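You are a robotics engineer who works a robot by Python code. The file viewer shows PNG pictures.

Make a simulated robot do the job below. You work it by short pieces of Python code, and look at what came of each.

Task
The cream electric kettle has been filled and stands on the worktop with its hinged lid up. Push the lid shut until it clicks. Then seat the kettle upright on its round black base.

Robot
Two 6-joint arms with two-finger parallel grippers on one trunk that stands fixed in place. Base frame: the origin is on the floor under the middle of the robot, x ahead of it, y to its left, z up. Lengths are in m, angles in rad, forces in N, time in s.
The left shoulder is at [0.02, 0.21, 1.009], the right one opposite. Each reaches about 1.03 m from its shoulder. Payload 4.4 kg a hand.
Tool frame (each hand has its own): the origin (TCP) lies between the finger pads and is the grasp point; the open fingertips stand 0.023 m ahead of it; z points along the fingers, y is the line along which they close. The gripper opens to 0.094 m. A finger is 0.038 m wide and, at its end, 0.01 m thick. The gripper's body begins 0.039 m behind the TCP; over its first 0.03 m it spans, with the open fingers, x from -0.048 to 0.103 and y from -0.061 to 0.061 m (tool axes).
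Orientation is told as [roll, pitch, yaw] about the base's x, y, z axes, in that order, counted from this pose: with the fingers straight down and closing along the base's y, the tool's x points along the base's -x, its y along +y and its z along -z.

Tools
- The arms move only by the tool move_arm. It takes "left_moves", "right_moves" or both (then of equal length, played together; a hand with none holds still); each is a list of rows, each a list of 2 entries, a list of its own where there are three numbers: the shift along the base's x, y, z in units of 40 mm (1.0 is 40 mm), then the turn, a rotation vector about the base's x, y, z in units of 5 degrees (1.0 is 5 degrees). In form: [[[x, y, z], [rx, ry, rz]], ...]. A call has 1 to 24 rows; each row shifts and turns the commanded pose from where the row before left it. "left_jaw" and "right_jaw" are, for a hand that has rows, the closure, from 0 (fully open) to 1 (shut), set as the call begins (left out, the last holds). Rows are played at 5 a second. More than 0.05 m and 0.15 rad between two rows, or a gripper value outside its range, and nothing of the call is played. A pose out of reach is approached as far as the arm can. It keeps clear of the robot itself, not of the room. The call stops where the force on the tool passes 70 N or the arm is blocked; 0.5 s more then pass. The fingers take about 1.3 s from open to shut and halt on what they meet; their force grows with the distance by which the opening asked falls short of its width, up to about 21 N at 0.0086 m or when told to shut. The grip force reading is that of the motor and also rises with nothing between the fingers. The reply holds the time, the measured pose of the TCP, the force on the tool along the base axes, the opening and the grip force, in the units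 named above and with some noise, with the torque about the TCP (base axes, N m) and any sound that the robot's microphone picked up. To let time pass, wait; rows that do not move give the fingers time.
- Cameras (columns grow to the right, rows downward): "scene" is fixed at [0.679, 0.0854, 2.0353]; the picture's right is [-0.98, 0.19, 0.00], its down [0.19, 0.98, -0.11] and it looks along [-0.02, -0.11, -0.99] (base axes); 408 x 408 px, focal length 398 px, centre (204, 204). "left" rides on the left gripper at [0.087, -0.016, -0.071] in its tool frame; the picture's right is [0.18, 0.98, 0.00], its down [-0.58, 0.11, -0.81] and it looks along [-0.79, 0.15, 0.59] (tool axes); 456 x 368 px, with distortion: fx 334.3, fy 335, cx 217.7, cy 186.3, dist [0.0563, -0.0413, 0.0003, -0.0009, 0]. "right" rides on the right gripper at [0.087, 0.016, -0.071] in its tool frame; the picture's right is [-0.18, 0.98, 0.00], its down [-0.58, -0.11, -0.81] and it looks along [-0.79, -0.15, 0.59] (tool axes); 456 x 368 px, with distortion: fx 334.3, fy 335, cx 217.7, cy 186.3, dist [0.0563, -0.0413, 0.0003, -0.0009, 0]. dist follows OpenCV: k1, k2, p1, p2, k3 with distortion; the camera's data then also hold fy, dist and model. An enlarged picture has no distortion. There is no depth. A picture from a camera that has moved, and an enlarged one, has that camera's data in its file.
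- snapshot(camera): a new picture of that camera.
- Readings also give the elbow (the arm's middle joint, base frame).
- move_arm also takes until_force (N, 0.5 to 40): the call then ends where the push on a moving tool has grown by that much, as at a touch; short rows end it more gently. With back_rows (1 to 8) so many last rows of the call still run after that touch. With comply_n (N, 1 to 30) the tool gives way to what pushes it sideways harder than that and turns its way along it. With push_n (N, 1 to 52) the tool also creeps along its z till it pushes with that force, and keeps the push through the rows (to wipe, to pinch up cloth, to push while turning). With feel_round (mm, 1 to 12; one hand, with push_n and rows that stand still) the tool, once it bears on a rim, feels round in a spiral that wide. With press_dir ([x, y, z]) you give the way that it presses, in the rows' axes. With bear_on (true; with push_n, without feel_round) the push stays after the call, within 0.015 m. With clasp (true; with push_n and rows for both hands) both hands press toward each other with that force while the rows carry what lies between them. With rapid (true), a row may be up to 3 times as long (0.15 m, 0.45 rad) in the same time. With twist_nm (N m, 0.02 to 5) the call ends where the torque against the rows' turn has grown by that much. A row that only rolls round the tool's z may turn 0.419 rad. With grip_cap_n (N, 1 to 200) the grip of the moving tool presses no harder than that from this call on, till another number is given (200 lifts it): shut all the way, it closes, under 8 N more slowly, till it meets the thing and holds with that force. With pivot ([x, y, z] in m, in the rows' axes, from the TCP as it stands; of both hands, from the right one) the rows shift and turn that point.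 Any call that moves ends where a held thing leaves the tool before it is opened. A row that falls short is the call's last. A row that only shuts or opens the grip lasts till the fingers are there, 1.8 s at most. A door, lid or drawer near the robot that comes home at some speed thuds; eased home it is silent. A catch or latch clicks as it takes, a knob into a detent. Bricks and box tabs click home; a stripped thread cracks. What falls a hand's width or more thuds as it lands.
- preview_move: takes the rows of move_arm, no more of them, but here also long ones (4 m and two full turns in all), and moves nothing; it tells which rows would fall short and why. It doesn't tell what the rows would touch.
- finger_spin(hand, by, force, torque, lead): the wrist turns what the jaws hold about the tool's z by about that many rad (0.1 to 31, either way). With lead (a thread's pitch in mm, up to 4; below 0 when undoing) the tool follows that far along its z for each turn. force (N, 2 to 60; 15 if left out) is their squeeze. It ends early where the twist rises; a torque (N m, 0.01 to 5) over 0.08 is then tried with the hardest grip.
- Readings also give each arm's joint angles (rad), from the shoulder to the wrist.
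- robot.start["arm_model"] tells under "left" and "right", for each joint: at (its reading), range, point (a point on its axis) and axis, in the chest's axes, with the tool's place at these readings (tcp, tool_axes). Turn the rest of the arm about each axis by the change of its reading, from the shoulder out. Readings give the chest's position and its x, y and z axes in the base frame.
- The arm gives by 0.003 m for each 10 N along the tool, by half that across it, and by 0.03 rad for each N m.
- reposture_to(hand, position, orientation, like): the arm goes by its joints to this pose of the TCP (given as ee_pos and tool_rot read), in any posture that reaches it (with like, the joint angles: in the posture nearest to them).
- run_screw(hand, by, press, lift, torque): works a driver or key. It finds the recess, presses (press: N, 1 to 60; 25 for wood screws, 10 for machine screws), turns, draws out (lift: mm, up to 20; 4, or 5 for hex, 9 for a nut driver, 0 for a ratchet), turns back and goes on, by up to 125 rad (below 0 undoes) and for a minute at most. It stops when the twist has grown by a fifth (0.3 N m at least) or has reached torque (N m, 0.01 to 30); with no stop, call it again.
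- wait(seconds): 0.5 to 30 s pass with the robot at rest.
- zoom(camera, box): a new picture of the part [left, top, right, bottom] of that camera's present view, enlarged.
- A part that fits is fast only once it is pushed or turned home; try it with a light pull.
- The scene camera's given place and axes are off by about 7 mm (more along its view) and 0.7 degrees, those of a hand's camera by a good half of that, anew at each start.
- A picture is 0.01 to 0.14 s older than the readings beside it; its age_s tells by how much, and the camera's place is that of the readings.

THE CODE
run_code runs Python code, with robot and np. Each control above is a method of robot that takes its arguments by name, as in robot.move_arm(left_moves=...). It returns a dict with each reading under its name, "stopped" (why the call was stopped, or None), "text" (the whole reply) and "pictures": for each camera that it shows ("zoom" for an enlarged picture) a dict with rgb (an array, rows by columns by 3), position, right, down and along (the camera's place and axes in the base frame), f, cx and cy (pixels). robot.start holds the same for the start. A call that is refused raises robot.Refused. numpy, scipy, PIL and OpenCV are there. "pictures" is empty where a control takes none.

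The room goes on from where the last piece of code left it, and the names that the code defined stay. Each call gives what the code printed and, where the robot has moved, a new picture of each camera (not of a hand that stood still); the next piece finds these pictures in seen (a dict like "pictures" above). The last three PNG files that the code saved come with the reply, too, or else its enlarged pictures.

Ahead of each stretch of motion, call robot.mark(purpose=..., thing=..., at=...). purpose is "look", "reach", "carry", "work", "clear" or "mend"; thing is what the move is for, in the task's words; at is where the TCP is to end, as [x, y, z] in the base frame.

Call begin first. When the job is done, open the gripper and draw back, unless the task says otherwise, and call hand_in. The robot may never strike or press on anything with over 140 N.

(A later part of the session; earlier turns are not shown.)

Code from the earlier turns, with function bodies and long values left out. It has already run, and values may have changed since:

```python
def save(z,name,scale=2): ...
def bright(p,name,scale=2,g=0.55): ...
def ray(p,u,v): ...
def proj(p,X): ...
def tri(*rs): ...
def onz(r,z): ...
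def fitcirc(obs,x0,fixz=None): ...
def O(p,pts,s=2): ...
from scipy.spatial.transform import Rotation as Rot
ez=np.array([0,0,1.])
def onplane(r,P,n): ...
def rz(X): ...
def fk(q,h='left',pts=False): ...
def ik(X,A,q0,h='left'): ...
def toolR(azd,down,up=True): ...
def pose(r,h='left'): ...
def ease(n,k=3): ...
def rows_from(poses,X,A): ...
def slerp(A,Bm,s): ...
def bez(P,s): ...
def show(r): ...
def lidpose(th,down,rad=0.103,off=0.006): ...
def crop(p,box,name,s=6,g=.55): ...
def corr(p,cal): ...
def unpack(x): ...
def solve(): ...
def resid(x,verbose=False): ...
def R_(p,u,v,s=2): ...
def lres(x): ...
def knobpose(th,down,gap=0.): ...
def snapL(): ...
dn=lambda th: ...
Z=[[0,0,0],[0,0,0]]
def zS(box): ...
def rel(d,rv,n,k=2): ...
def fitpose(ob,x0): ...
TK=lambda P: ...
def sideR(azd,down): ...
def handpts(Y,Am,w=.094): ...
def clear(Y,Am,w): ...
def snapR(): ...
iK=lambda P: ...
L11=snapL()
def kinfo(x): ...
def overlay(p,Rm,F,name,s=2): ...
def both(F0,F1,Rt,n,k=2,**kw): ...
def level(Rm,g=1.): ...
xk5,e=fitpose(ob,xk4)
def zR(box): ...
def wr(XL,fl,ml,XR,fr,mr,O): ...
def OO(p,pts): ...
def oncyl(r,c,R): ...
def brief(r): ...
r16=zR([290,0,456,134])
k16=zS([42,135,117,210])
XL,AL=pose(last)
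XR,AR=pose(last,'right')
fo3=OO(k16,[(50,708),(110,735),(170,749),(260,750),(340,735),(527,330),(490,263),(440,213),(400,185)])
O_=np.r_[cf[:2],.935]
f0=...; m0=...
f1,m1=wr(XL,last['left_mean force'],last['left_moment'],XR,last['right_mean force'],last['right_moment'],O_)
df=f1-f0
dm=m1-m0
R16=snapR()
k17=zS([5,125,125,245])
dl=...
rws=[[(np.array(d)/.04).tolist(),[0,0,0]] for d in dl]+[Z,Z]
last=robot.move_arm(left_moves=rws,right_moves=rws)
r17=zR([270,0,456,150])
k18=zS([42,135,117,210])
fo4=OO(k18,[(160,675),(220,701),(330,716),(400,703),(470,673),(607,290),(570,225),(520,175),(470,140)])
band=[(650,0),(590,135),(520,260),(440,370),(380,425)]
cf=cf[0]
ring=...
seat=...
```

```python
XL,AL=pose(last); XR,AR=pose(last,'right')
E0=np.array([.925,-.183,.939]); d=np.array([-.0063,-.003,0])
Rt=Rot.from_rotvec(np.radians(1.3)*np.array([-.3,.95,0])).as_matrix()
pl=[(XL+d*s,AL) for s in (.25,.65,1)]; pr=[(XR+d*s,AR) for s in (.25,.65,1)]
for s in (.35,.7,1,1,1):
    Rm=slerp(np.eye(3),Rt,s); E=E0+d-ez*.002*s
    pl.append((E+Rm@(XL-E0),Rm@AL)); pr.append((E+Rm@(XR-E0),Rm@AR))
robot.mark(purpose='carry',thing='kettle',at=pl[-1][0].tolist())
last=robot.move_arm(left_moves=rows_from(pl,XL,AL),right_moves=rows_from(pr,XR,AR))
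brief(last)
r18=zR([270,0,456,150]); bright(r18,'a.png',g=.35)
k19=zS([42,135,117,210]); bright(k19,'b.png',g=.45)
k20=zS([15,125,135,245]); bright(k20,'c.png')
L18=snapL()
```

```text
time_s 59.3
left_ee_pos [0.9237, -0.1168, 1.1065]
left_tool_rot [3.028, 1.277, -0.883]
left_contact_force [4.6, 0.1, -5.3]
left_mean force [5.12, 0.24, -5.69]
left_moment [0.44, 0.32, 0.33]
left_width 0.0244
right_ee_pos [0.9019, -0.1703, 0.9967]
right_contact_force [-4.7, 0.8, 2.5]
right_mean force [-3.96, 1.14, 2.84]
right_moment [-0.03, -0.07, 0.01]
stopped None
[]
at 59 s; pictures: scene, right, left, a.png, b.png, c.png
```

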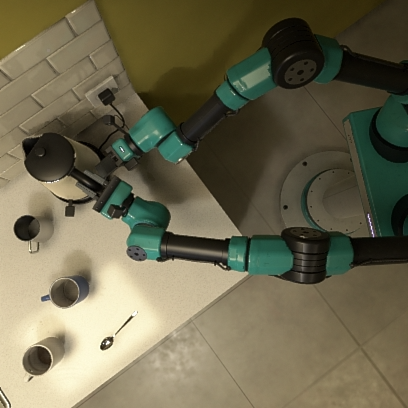

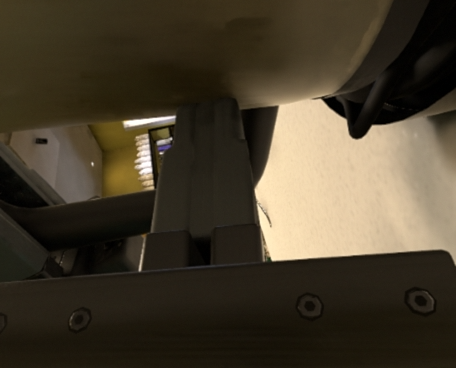

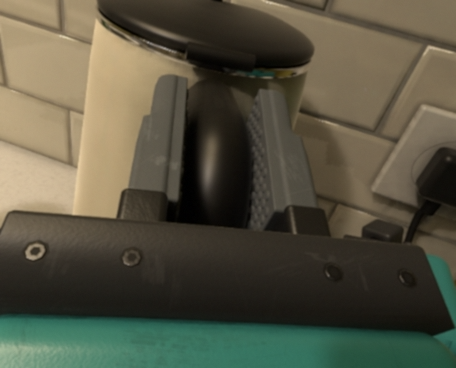

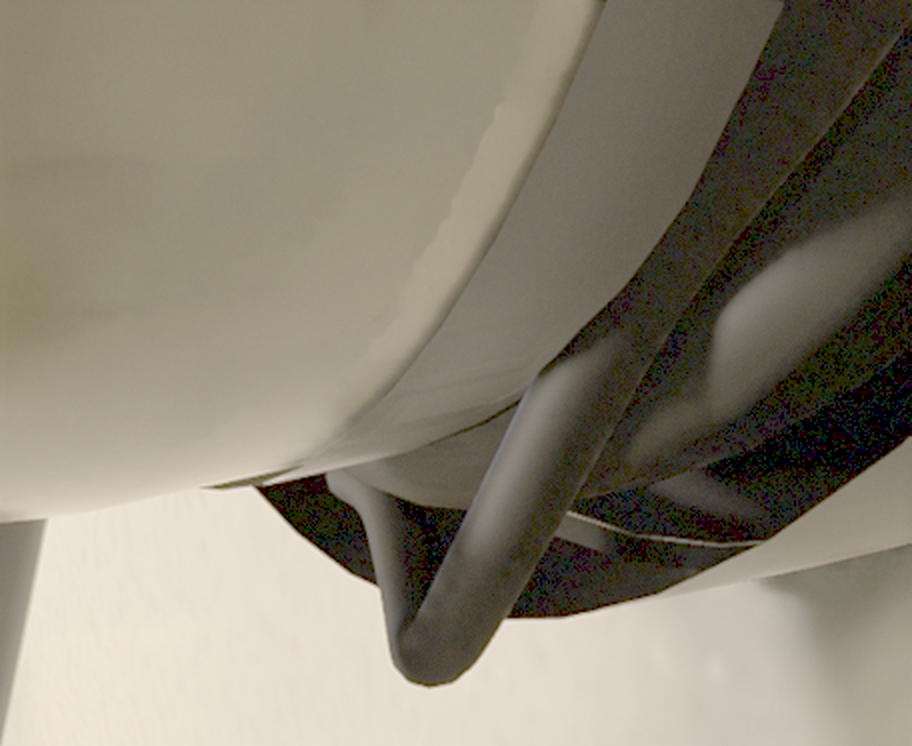

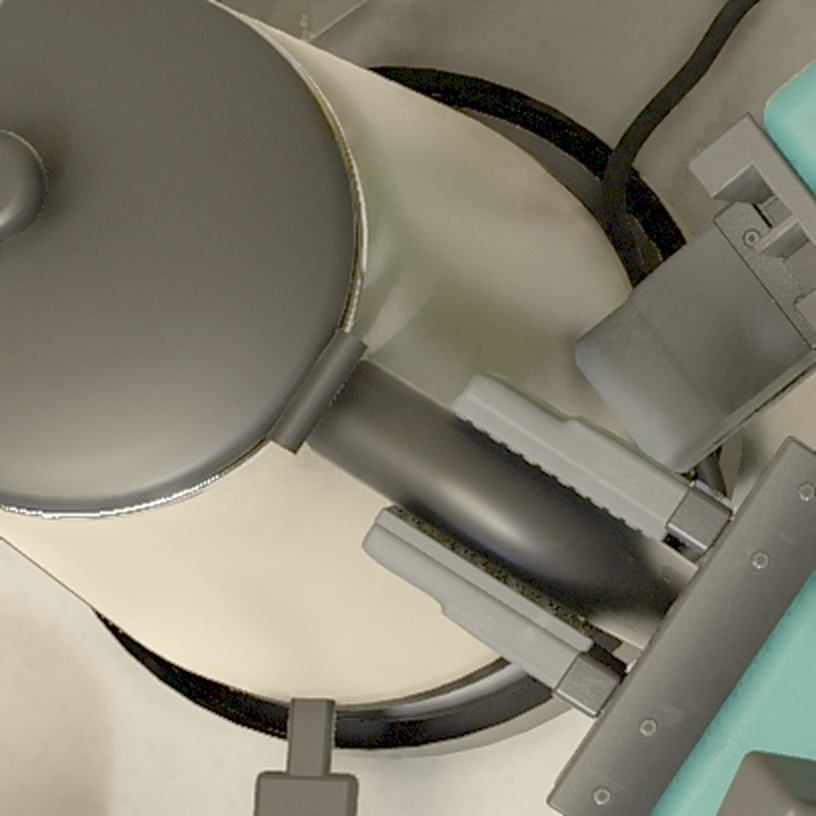

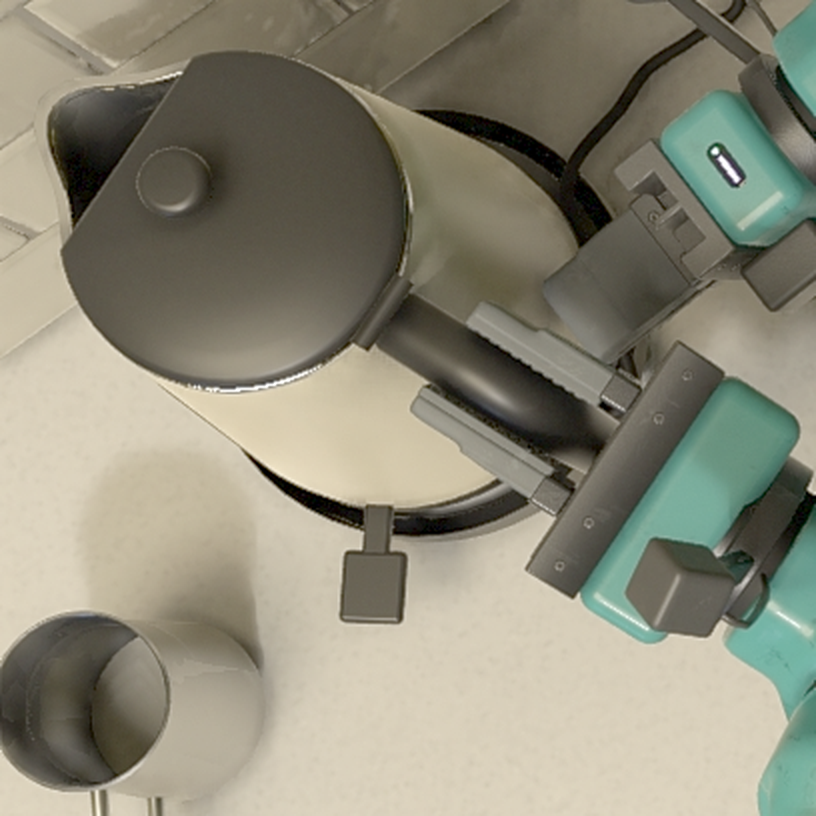

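```python
fo5=OO(k19,[(170,657),(230,687),(345,705),(420,695),(490,666),(630,285),(595,220),(545,168),(490,128)])
band=[(605,0),(545,145),(475,280),(400,385),(340,437)]
cf=fitcirc(fo5+OO(r18,band),[1.0,-.18,.078,.952]); print(cf); cf=cf[0]
ring=OO(r18,[(253,487),(300,537),(350,571),(510,618),(565,616),(660,592),(765,542),(912,435)])+OO(k19,[(160,680),(230,722),(355,748),(440,739),(520,712),(685,241),(645,182),(575,121),(485,80),(400,66)])
print(fitcirc(ring,[.99,-.18,.089,.93]))
ob=[('h1',k20,359,345),('h2',k20,406,281),('knob',k20,174,182),('s1',k20,339,620),('s2',k20,401,623),('c1',k20,60,251),('c2',k20,195,57),('h1',L18,371,102),('h2',L18,508,125)]
xk7,e=fitpose(ob,xk5); print(e); Rk7,F7=kinfo(xk7)
XL,AL=pose(last); XR,AR=pose(last,'right')
O_=np.r_[cf[:2],.938]
f1,m1=wr(XL,last['left_mean force'],last['left_moment'],XR,last['right_mean force'],last['right_moment'],O_)
df=f1-f0; dm=m1-m0; print('support at',-dm[1]/df[2],dm[0]/df[2])
```

```text
(array([ 0.9973, -0.1879,  0.0781,  0.9513]), array([-0.5, -0.3, -0. ,  0.6,  0.7, -0. ,  0. , -0.2,  0.6,  0.3,  0.2,
        0.1, -0.4, -1.2]))
(array([ 0.9951, -0.1903,  0.0894,  0.931 ]), array([ 0.1,  0.2, -0.2, -0.3, -0.2, -0.2, -0.1, -0.1, -0.2,  0.2,  0.1,
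       -0.1,  0.2,  0.4,  0.4,  0.1, -0.2, -0.2]))
0.0015995170837554001
foot [ 0.9944 -0.1861  0.9366] off [-0.0006  0.0002] up [-0.0008 -0.0018  1.    ] tilt 0.11218238334044864 handle az 136.2601012121525
support at -0.07933903266090404 0.0149935658129447
at 59 s; pictures: none, as the robot has not moved
```

```python
dl=[[-.0003,-.0003,.0022],[-.0011,-.0012,0],[-.001,-.0012,0],[0,0,-.0016],[0,0,-.0016]]
rwl=[[(np.array(d)/.04).tolist(),[0,0,0]] for d in dl]
rwr=[[list(r[0]),[0,0,0]] for r in rwl]
e2=np.array([np.cos(np.radians(136)),np.sin(np.radians(136)),0]); t2=np.cross(ez,e2)
for i in (3,4):
    rwl[i][1]=(-t2*.5/5).tolist(); rwl[i][0][2]-=.0003/.04
    rwr[i][0]=(np.array(rwr[i][0])+np.array([-.001,.0003,0])/.04).tolist()
last=robot.move_arm(left_moves=rwl+[Z,Z],right_moves=rwr+[Z,Z])
brief(last)
r19=zR([270,0,456,150]); bright(r19,'a.png',g=.35)
k21=zS([42,135,117,210]); bright(k21,'b.png',g=.45)
```

```text
time_s 60.8
left_ee_pos [0.9208, -0.1195, 1.1065]
left_tool_rot [3.014, 1.282, -0.9]
left_contact_force [3.7, 1.4, -2.4]
left_mean force [3.78, 0.91, -1.6]
left_moment [0.3, 0.17, 0.2]
left_width 0.0244
right_ee_pos [0.8964, -0.1723, 0.9956]
right_contact_force [0.0, 0.1, 0.1]
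right_mean force [-0.13, 0.12, -0.12]
right_moment [0.03, -0.01, 0.0]
stopped None
[]
at 61 s; pictures: scene, right, a.png, b.png
```

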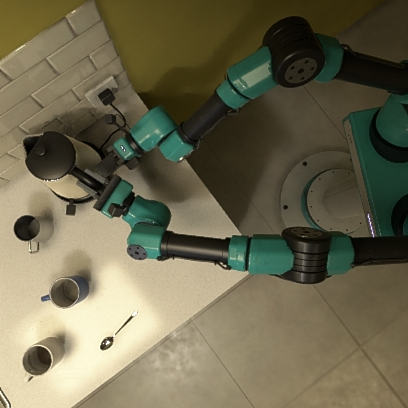

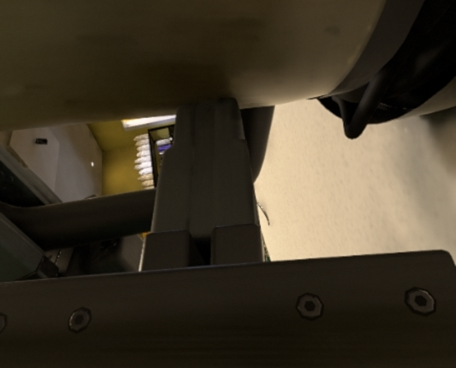

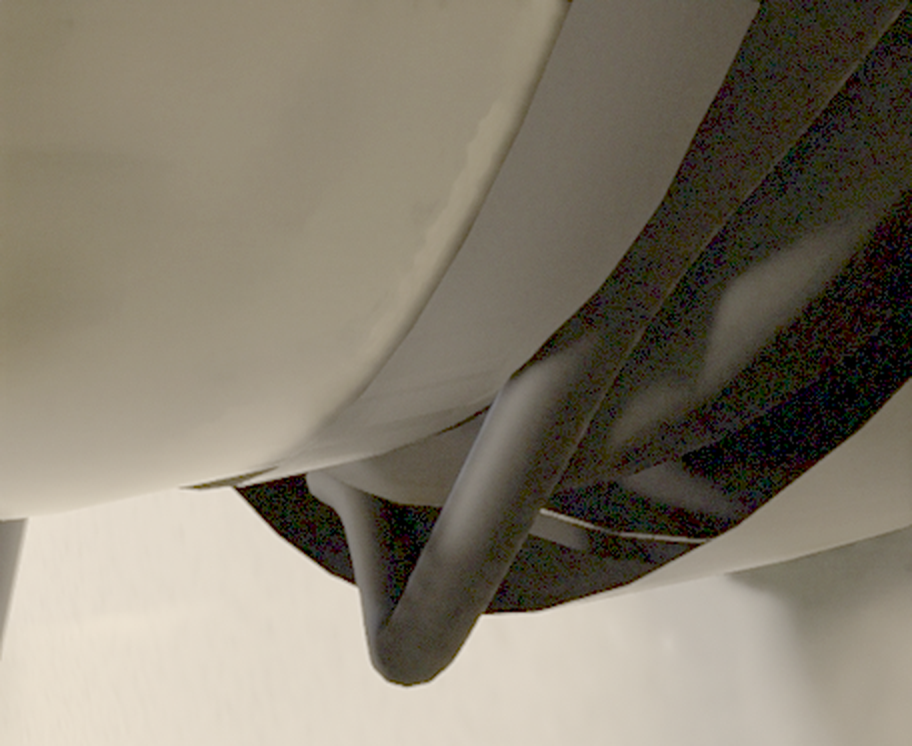

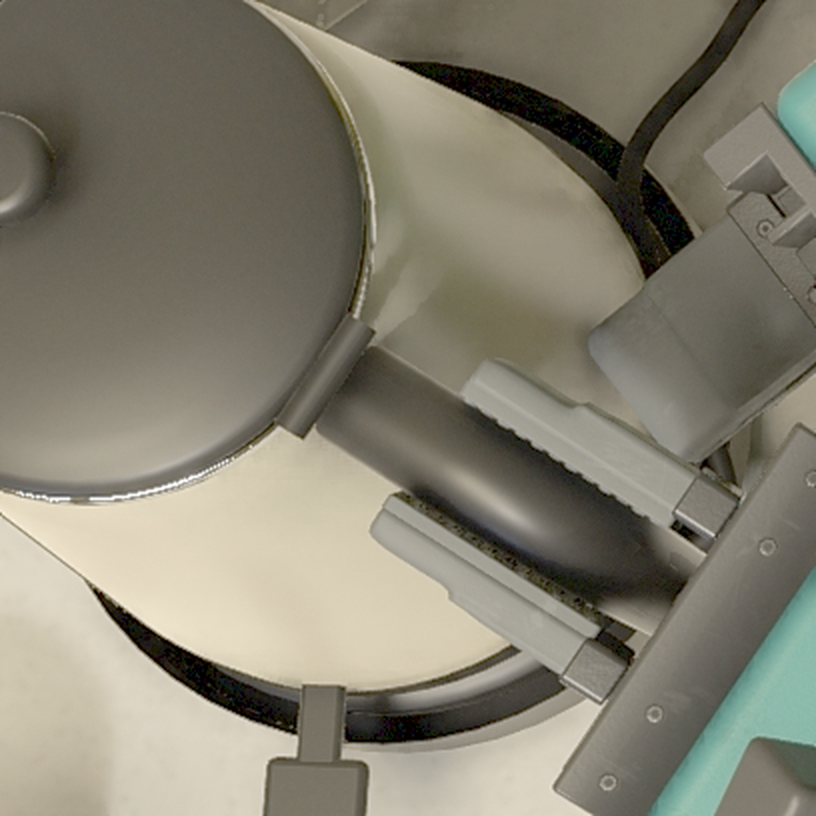

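```python
fo6=OO(k21,[(170,640),(235,672),(355,692),(430,682),(500,652),(642,272),(607,210),(555,157),(500,116)])
band=[(572,0),(515,140),(445,275),(370,385),(315,432)]
cf=fitcirc(fo6+OO(r19,band),[1.0,-.18,.078,.952]); print(cf); cf=cf[0]
ring=OO(r19,[(234,488),(280,540),(330,572),(485,613),(545,609),(635,581),(745,520),(912,375)])+OO(k21,[(170,677),(240,719),(365,744),(450,734),(530,706),(695,238),(655,180),(585,117),(495,76),(415,62)])
cb=fitcirc(ring,[.99,-.18,.089,.93]); print(cb); cb=cb[0]
print('offset',cf[:2]-cb[:2])
if np.linalg.norm(cf[:2]-cb[:2])<.0035:
    XL,AL=pose(last); XR,AR=pose(last,'right')
    EL=XL+e2*.12+ez*.03; ER=XR+np.array([-.12,-.005,.06])
    robot.mark(purpose='clear',thing='kettle',at=EL.tolist())
    last=robot.move_arm(left_moves=[Z],left_jaw=0.45)
    brief(last)
    XL,AL=pose(last); XR,AR=pose(last,'right')
    ss=ease(10,3)
    pl=[(bez([XL,XL+e2*.07,EL],s),AL) for s in ss]; pr=[(bez([XR,XR+np.array([-.07,-.01,.008]),ER],s),AR) for s in ss]
    rl=rows_from(pl,XL,AL); rr=rows_from(pr,XR,AR)
    print(robot.preview_move(left_moves=rl,right_moves=rr)['text'])
    for Y,Am in pr: print((Y+Am@[.103,.016,-.071]).round(3))
    r20=zR([270,0,456,150]); bright(r20,'a.png',g=.35)
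    k22=zS([15,105,155,245]); bright(k22,'b.png')
```

```text
(array([ 0.9948, -0.191 ,  0.0782,  0.9497]), array([-0. , -0.4, -0.1,  0.5,  0.4,  0.5,  0.1, -0.6,  0.5,  0.2,  0.2,
       -0. , -0.3, -1. ]))
(array([ 0.9928, -0.1911,  0.0895,  0.9301]), array([-0.2,  0.4, -0.1, -0.2, -0. ,  0. ,  0.1, -0.1, -0.1,  0.4,  0.1,
       -0.3, -0.2,  0.4,  0.1,  0.1, -0.2, -0.2]))
offset [0.002  0.0001]
time_s 62.0
left_ee_pos [0.9206, -0.1194, 1.1069]
left_tool_rot [3.019, 1.28, -0.897]
left_contact_force [-0.7, 0.6, 0.1]
left_mean force [0.94, -0.27, -0.74]
left_moment [0.03, 0.0, 0.02]
left_width 0.0513
right_ee_pos [0.8963, -0.1724, 0.9958]
right_contact_force [-0.2, -0.2, 0.2]
right_mean force [0.0, 0.3, -0.02]
right_moment [0.01, -0.01, 0.0]
stopped None
[]
every row is in reach
[ 0.872 -0.297  1.004]
[ 0.862 -0.299  1.006]
[ 0.848 -0.3    1.009]
[ 0.829 -0.302  1.015]
[ 0.812 -0.303  1.022]
[ 0.795 -0.303  1.032]
[ 0.779 -0.303  1.043]
[ 0.768 -0.303  1.053]
[ 0.761 -0.302  1.06 ]
[ 0.757 -0.302  1.063]
at 62 s; pictures: scene, left, a.png, b.png
```

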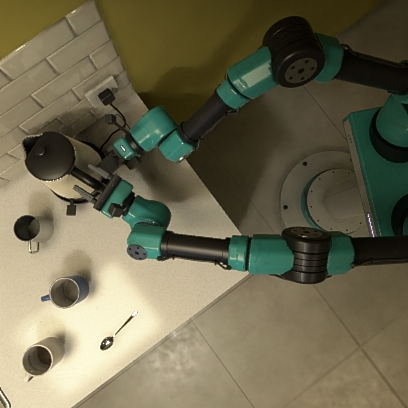

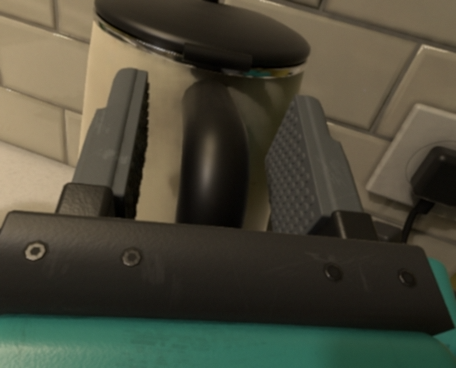

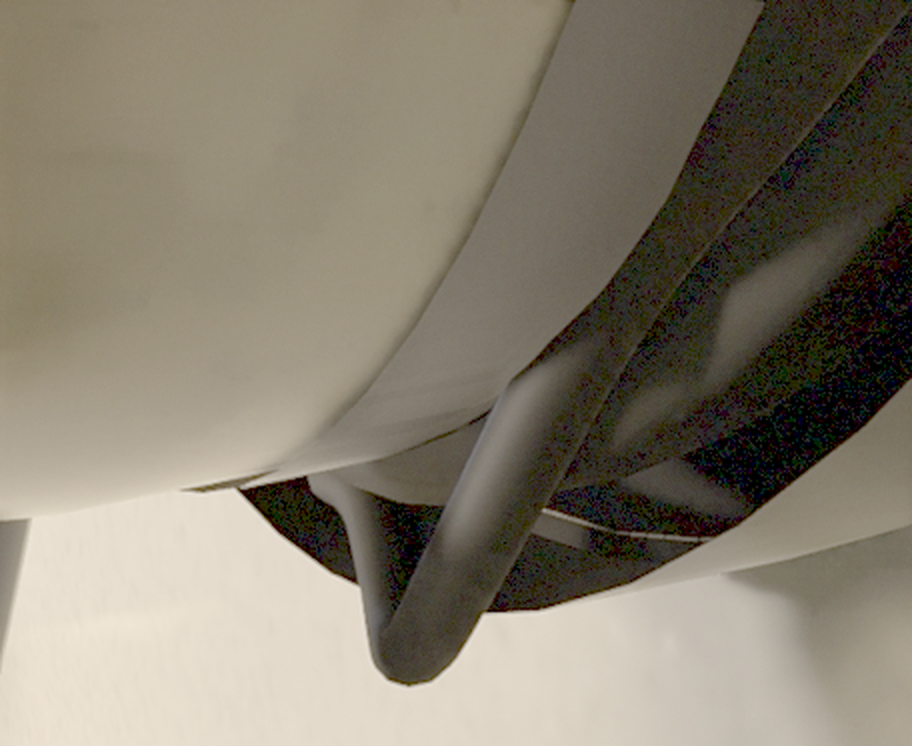

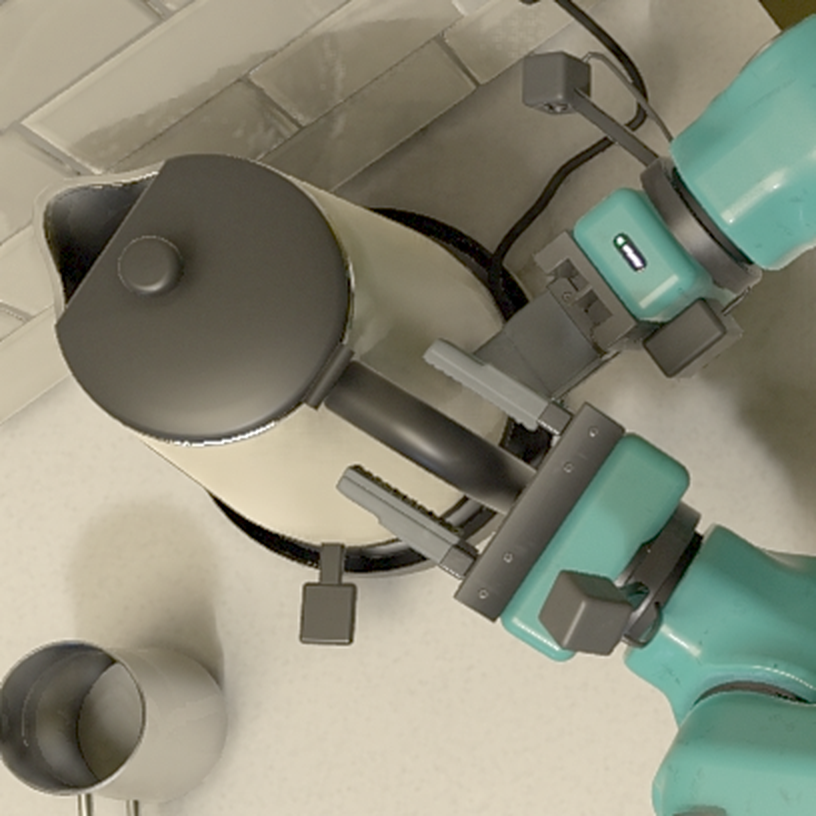

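```python
EL=XL+e2*.13+ez*.04; ER=XR+np.array([-.125,.035,.06])
pl=[(bez([XL,XL+e2*.08+ez*.005,EL],s),AL) for s in ss]; pr=[(bez([XR,XR+np.array([-.065,.024,.014]),ER],s),AR) for s in ss]
robot.mark(purpose='clear',thing='kettle',at=EL.tolist())
last=robot.move_arm(left_moves=rows_from(pl,XL,AL),right_moves=rows_from(pr,XR,AR),left_jaw=0,right_jaw=0)
brief(last)
k23=zS([15,125,135,245]); bright(k23,'a.png')
k24=zS([42,135,117,210]); bright(k24,'b.png',g=.45)
L19=snapL(); bright(L19,'c.png')
```

```text
time_s 64.4
left_ee_pos [0.8246, -0.03, 1.1451]
left_tool_rot [3.001, 1.275, -0.92]
left_contact_force [-1.3, 0.6, -0.4]
left_moment [0.01, 0.0, 0.01]
left_width 0.0933
right_ee_pos [0.7722, -0.1371, 1.0537]
right_contact_force [-0.2, -0.5, -0.2]
right_moment [-0.03, -0.04, 0.01]
stopped None
[]
at 64 s; pictures: scene, right, left, a.png, b.png, c.png
```

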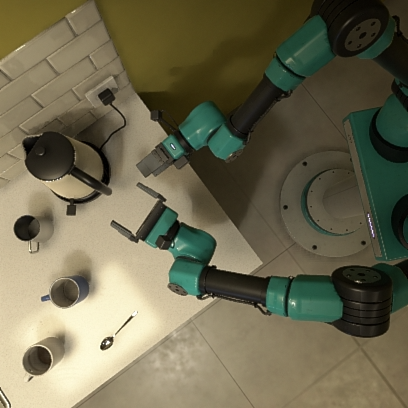

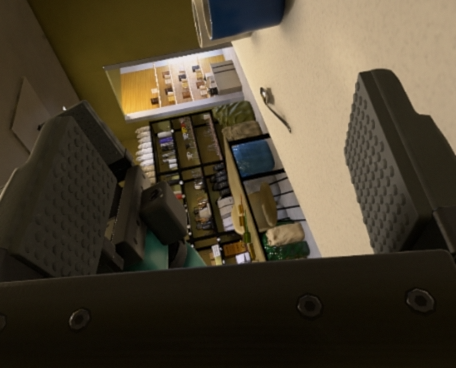

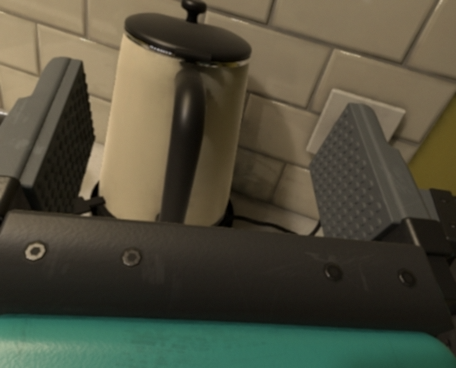

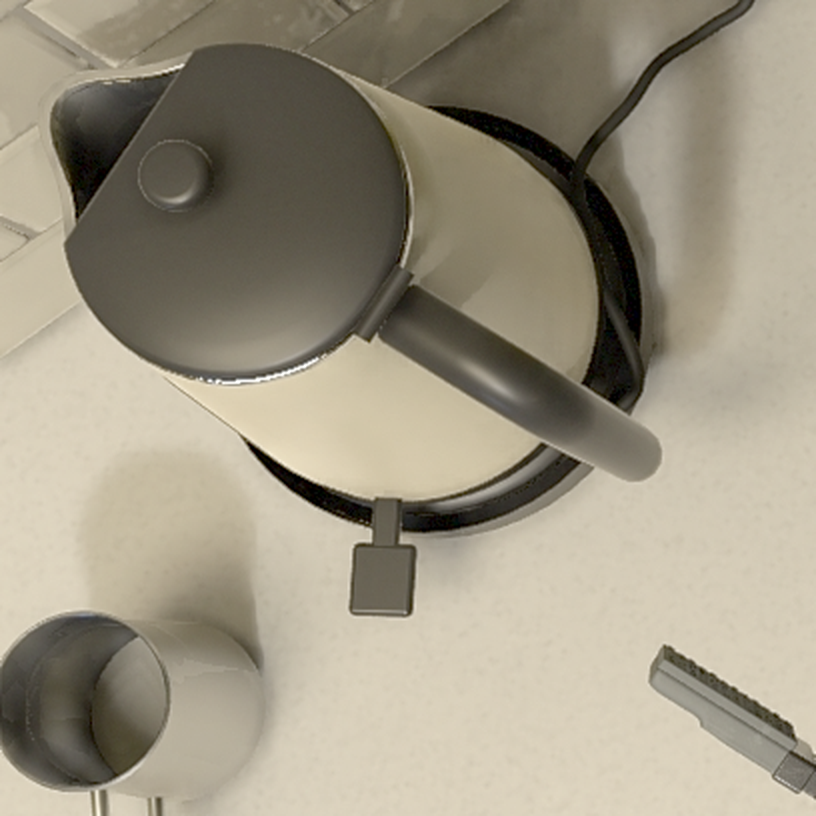

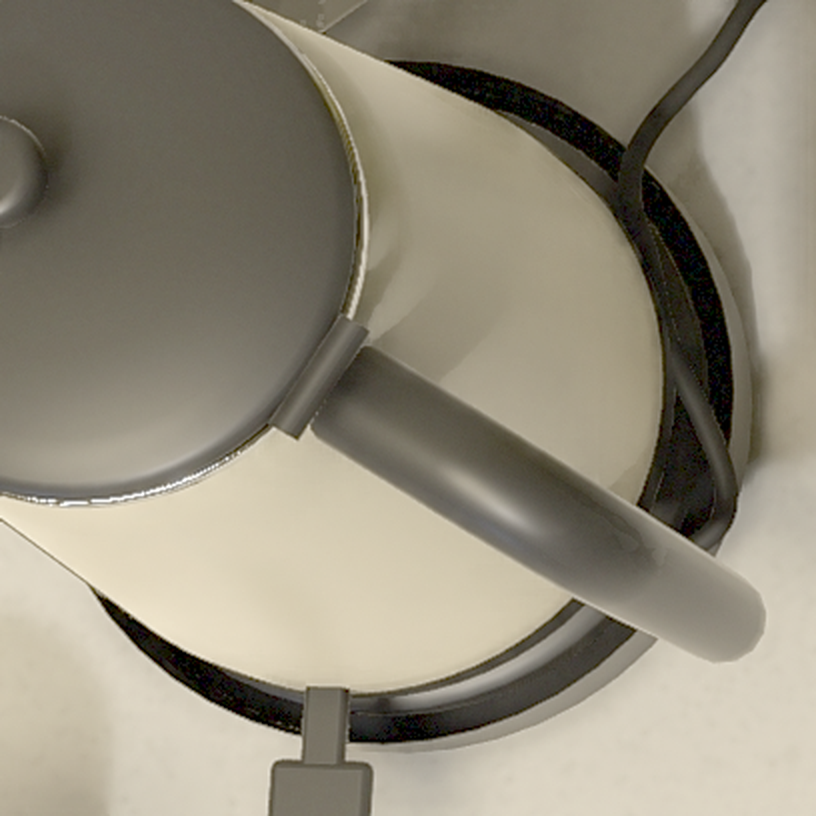

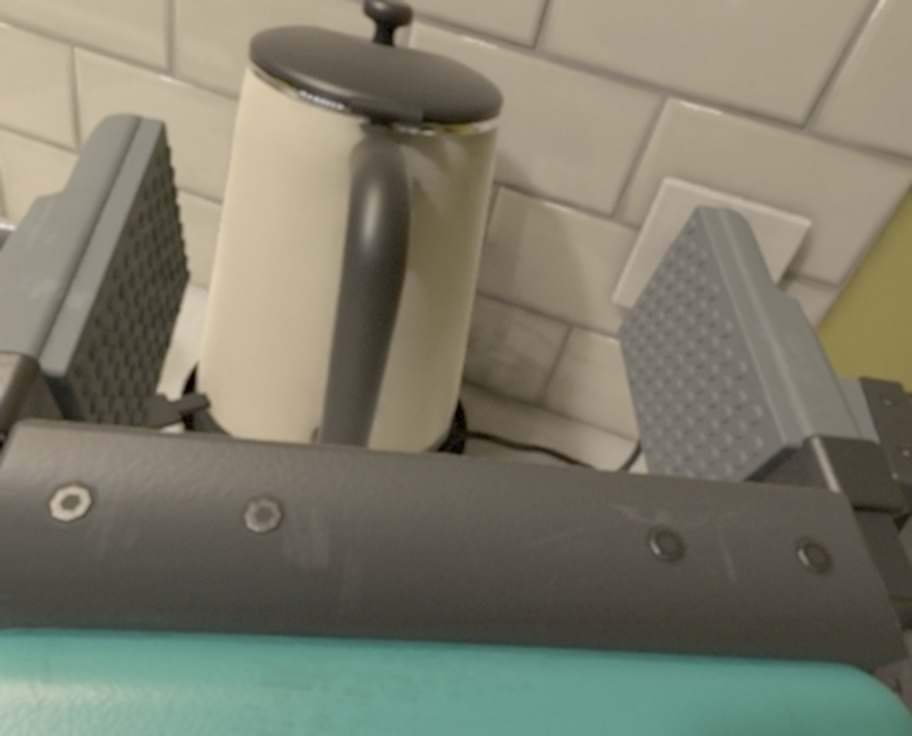

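```python
ob=[('h1',k23,362,336),('h2',k23,408,271),('knob',k23,176,176),('s1',k23,348,613),('s2',k23,411,615),('c1',k23,64,246),('c2',k23,195,50),('knob',L19,388,13),('h2',L19,420,116)]
xk8,e=fitpose(ob,xk7); print(e); Rk8,F8=kinfo(xk8)
cf=fitcirc(OO(k24,[(170,641),(235,673),(355,692),(430,682),(500,653),(570,602),(645,490),(663,400),(655,310),(607,210),(555,157)]),[1.,-.19,.078,.95],.950);print(cf)
cb=fitcirc(OO(k24,[(170,677),(240,719),(365,744),(450,734),(530,706),(625,637),(733,400),(724,310),(695,238),(585,117),(495,76),(415,62)]),[1.,-.19,.089,.93],.9305);print(cb)
overlay(k23,Rk8,F8,'a.png')
```

```text
0.0017526123876891522
foot [ 0.992  -0.1889  0.9336] off [-0.003  -0.0026] up [ 0.0121 -0.0043  0.9999] tilt 0.7369621230401303 handle az 137.02158500004205
(array([ 0.9936, -0.19  ,  0.0778,  0.95  ]), array([ 0.6, -0.1, -0.5, -0.2, -0.2,  0.1,  0.5,  0.1,  0.2, -0.1, -0.4]))
(array([ 0.9924, -0.191 ,  0.0895,  0.93  ]), array([ 0.1,  0.5,  0.1, -0.3, -0.3, -0.6,  0.4,  0.6,  0.1, -0.1, -0.3,
       -0.2]))
at 64 s; pictures: a.png
```

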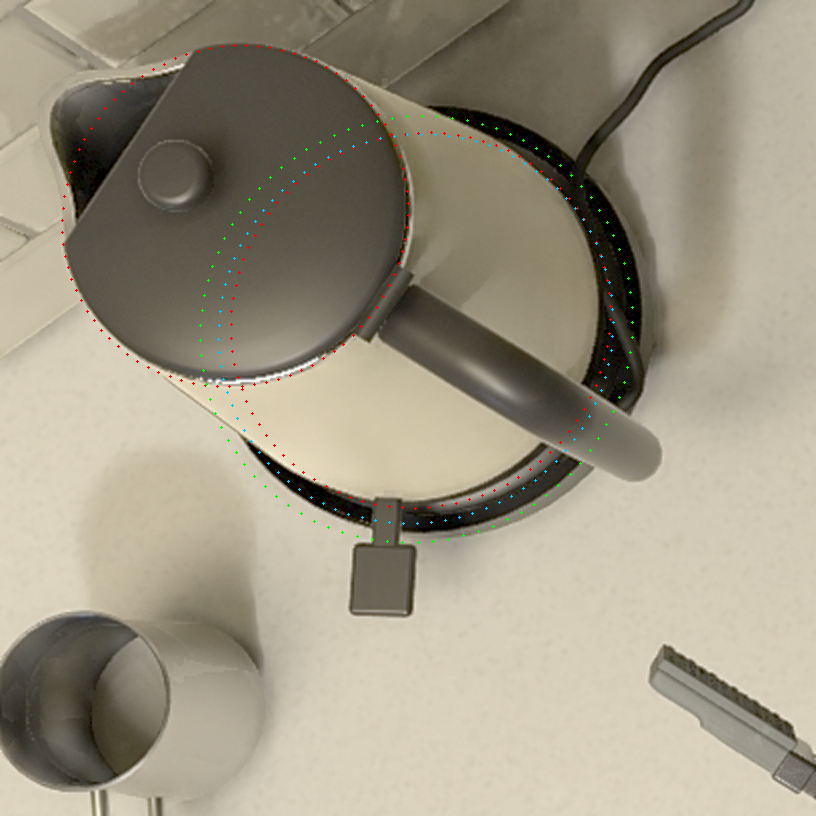

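Request:
hand_in()

```text
Handed in.
```

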